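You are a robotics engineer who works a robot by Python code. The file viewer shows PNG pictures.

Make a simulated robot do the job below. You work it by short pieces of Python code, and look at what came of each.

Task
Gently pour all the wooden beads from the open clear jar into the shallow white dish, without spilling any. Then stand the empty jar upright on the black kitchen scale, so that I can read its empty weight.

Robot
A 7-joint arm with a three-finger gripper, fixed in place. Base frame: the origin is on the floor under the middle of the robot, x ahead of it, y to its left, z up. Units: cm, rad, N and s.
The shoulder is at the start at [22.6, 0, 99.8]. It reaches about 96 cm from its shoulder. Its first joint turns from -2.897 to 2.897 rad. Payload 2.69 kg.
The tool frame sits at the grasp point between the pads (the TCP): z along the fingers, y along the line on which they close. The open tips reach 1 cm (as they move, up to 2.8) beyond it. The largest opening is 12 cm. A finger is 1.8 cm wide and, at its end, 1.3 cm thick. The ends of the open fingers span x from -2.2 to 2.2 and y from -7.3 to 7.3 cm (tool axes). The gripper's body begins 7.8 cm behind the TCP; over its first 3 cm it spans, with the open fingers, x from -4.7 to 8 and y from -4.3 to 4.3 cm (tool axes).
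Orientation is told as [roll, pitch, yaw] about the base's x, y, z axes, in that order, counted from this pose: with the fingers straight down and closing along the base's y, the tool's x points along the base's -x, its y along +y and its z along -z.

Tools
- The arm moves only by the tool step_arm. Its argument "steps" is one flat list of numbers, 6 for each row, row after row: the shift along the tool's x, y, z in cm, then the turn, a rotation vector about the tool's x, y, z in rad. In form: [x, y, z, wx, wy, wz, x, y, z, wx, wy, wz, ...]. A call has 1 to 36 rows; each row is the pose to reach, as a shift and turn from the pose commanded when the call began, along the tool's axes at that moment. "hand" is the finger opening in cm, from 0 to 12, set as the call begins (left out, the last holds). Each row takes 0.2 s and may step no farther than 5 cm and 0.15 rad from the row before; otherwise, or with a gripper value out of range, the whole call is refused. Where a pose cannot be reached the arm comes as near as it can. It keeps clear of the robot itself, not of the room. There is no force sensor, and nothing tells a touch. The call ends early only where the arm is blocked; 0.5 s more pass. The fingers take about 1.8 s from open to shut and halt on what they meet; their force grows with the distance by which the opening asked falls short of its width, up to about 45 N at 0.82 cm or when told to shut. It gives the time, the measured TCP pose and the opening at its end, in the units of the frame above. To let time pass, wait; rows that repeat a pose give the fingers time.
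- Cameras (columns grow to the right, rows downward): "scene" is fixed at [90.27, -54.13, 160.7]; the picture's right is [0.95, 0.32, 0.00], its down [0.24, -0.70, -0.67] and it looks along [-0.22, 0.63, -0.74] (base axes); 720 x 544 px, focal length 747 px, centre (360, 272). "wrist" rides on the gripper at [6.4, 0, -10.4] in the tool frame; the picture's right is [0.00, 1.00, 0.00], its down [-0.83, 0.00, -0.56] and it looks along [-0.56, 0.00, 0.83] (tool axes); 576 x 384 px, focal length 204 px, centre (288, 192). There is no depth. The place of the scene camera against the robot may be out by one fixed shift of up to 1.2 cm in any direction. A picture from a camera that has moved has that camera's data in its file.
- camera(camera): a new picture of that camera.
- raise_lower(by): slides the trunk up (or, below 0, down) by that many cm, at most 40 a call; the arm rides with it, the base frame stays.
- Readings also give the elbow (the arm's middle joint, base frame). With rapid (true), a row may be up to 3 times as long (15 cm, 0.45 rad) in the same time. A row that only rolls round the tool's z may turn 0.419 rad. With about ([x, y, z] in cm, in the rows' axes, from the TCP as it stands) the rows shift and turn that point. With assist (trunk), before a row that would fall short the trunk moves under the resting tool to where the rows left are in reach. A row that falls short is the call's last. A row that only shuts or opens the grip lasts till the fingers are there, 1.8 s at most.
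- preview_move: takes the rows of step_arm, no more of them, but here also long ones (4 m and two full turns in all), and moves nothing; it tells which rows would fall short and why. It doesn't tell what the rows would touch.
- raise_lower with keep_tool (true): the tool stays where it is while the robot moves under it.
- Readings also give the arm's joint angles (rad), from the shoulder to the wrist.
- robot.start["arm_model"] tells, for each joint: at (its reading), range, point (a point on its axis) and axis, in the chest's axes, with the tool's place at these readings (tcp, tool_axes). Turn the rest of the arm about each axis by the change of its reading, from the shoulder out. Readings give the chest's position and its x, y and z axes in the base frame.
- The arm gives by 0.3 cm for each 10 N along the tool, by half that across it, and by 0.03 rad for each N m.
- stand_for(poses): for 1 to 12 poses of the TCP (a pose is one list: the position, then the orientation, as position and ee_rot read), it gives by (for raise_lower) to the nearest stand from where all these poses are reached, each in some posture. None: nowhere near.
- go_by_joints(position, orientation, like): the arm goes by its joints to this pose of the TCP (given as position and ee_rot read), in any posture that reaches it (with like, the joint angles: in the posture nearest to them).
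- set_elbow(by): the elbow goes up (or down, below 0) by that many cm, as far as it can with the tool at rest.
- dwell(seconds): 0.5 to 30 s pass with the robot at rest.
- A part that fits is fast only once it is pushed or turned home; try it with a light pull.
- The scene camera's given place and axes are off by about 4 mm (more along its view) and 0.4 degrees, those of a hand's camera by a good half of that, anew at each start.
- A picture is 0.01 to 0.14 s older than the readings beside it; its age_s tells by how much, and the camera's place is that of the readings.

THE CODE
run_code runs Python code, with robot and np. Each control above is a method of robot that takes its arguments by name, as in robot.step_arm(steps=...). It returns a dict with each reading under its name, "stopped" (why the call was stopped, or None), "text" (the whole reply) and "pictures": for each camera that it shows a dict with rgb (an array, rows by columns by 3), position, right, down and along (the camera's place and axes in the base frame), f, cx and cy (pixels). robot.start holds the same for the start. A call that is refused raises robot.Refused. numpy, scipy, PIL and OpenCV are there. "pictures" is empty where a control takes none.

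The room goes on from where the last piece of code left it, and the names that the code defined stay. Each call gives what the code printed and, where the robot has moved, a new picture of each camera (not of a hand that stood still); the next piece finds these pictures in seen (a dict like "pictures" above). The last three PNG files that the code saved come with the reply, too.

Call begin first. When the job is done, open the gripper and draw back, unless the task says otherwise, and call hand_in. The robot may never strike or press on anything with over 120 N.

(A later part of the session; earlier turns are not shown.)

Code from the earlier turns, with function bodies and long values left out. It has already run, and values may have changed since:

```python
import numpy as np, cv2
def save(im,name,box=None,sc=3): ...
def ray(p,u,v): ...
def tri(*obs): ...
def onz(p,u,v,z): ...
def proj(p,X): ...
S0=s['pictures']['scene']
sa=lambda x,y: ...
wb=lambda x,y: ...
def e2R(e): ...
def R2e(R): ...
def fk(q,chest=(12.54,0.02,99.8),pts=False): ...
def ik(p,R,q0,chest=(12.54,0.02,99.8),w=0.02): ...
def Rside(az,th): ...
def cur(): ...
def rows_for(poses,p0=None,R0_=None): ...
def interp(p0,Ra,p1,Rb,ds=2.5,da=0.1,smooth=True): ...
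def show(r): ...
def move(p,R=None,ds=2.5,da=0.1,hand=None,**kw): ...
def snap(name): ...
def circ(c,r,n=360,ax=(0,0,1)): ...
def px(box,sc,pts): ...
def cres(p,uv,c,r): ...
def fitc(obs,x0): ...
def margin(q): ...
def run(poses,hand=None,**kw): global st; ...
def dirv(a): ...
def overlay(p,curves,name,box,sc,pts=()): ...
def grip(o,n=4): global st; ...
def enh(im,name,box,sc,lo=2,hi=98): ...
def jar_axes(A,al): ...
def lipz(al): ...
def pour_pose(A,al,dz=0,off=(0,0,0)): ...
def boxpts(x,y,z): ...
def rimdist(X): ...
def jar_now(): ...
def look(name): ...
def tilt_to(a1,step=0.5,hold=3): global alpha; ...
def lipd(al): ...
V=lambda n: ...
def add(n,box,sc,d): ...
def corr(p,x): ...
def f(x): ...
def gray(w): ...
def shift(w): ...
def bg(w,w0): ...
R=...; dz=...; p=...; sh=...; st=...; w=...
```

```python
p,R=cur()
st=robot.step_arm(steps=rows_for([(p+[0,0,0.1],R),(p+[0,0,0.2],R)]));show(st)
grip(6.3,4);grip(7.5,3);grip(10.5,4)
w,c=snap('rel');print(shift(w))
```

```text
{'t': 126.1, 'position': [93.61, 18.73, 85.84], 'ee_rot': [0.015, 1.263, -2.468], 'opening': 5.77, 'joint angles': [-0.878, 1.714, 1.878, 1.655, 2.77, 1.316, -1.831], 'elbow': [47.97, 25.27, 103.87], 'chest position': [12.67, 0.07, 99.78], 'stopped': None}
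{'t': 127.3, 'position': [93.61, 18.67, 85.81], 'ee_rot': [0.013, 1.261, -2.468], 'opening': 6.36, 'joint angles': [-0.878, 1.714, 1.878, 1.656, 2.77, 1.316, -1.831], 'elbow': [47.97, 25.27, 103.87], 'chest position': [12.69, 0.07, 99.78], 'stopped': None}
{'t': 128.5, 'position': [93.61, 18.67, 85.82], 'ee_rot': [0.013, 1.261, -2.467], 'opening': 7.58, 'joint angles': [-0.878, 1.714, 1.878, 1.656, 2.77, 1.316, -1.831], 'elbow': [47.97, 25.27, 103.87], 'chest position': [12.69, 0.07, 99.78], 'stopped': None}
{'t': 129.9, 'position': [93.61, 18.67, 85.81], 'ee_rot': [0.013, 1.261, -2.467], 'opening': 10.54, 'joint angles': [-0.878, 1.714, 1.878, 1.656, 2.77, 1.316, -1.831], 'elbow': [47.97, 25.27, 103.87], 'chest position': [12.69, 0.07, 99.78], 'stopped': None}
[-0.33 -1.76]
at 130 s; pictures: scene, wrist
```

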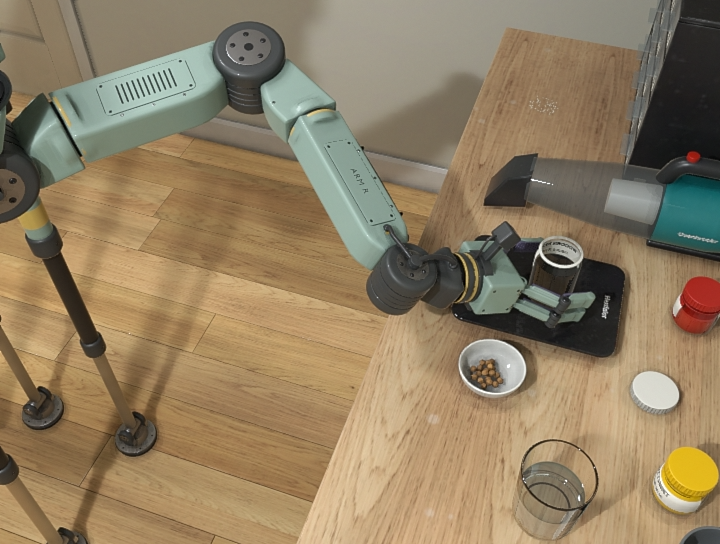

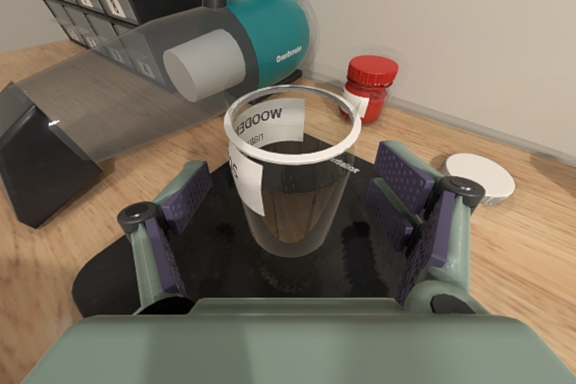

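```python
p,R=cur()
move(p-9*dirv(38)+[0,0,4],R,ds=1.2,hand=12)
move([75,6,100],Rside(32,28),ds=2,da=0.06)
st=robot.dwell(seconds=2)
w,c=snap('end')
save(c['rgb'],'a.png',(430,200,650,410),5)
save(w['rgb'],'b.png',(190,50,450,220),5)
d=np.abs(c['rgb'].astype(int)-S0['rgb'].astype(int)).max(2)
save(np.clip(d*3,0,255).astype(np.uint8),'c.png',None,1.5)
```

```text
{'t': 132.8, 'position': [86.42, 13.14, 90.02], 'ee_rot': [0.013, 1.263, -2.467], 'opening': 12.02, 'joint angles': [-0.927, 1.792, 1.801, 1.951, 2.698, 1.546, -1.874], 'elbow': [46.76, 26.12, 107.11], 'chest position': [12.66, 0.04, 100.09], 'stopped': None}
{'t': 135.9, 'position': [75.12, 6.08, 99.86], 'ee_rot': [-0.008, 1.077, -2.591], 'opening': 12.02, 'joint angles': [-1.065, 1.937, 1.4, 2.264, 2.236, 1.695, -1.756], 'elbow': [41.97, 27.71, 113.86], 'chest position': [12.5, -0.09, 100.01], 'stopped': None}
at 138 s; pictures: scene, wrist, a.png, b.png, c.png
```

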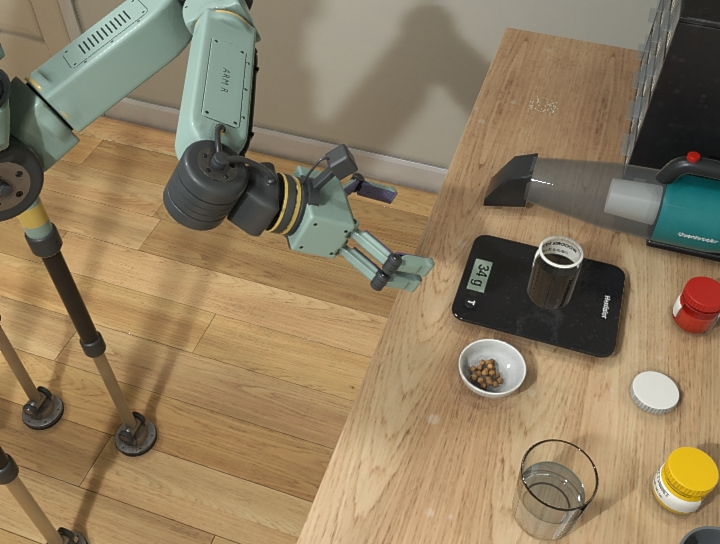

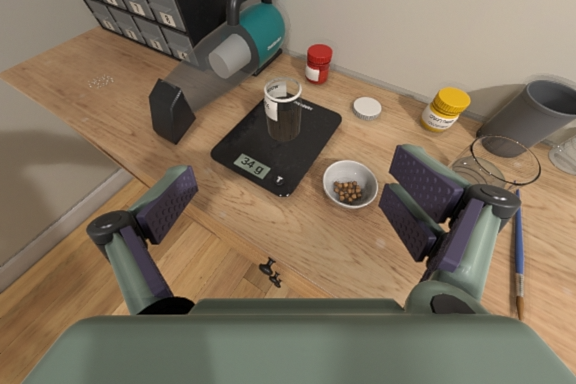

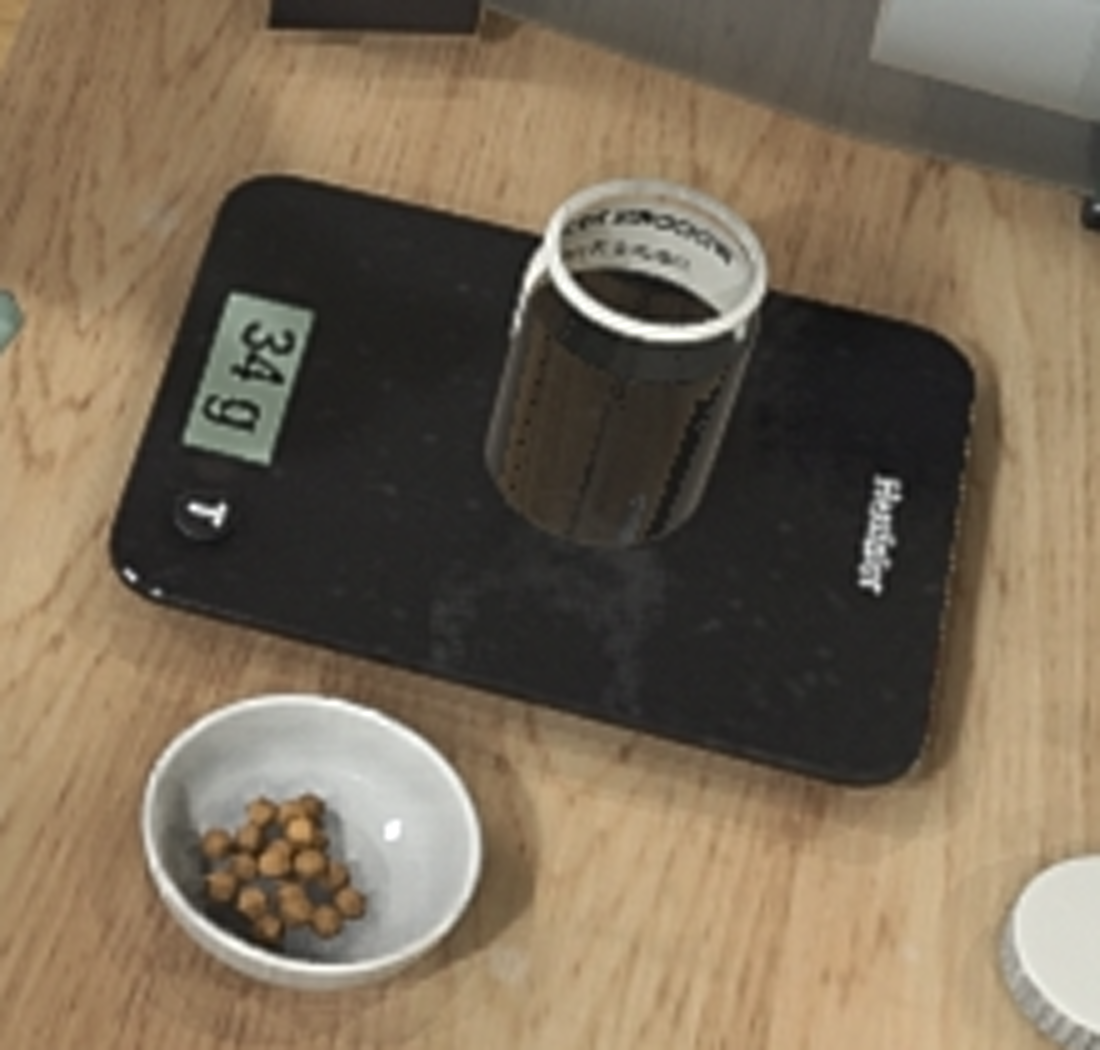

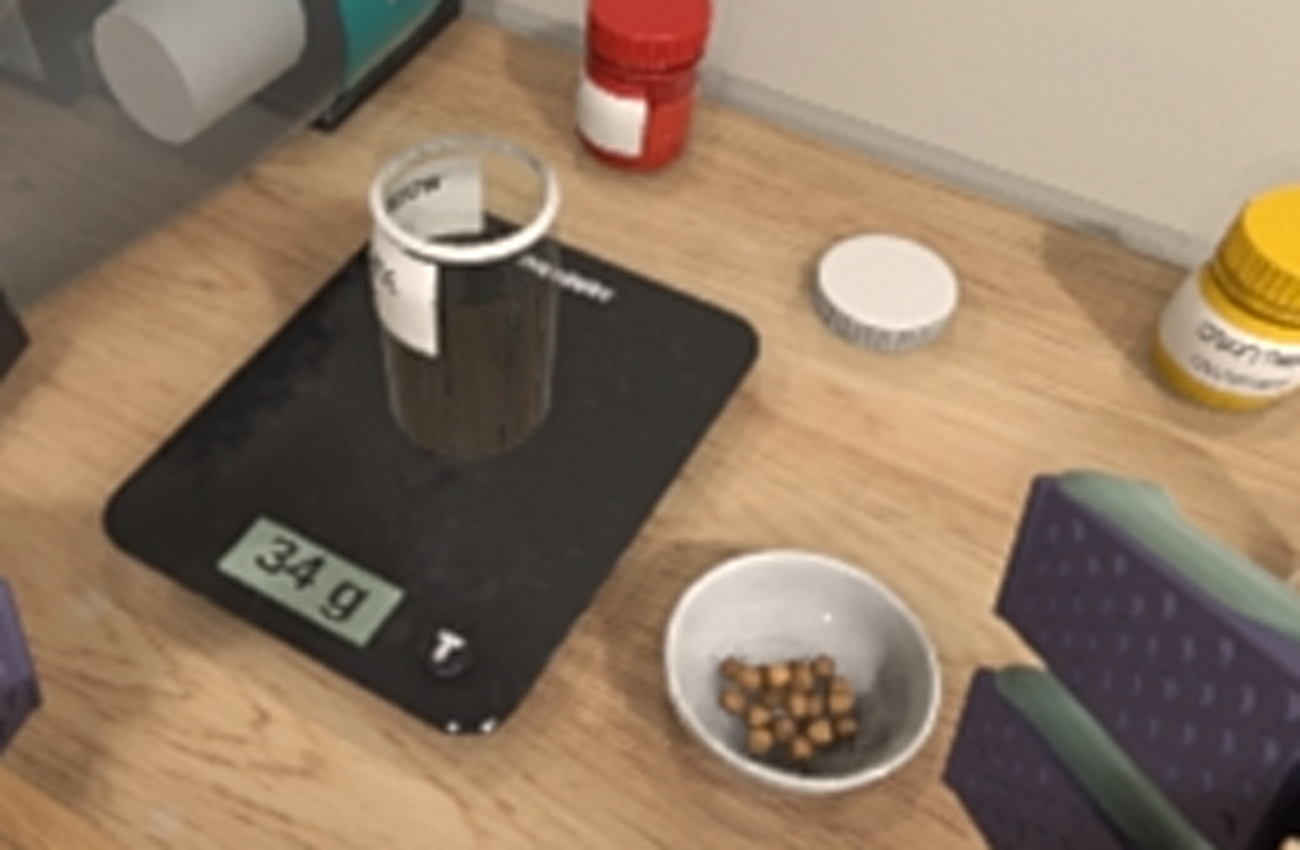

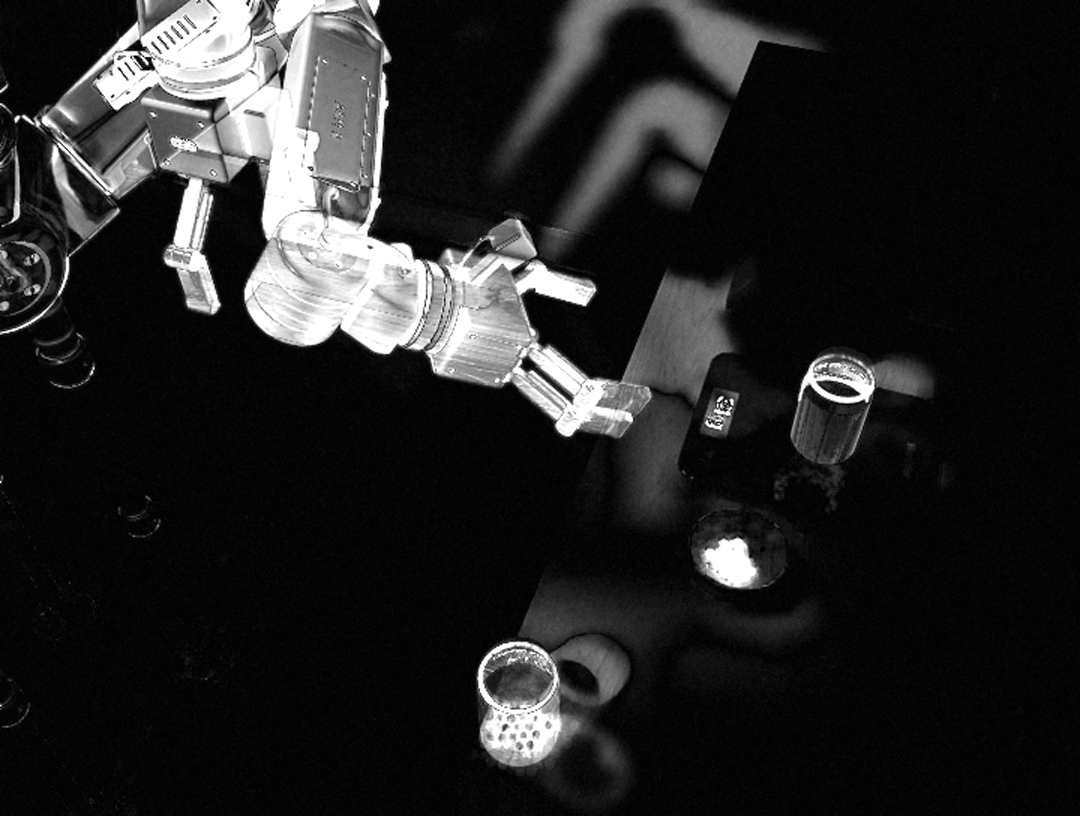

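Request:
hand_in()

```text
Handed in.
```

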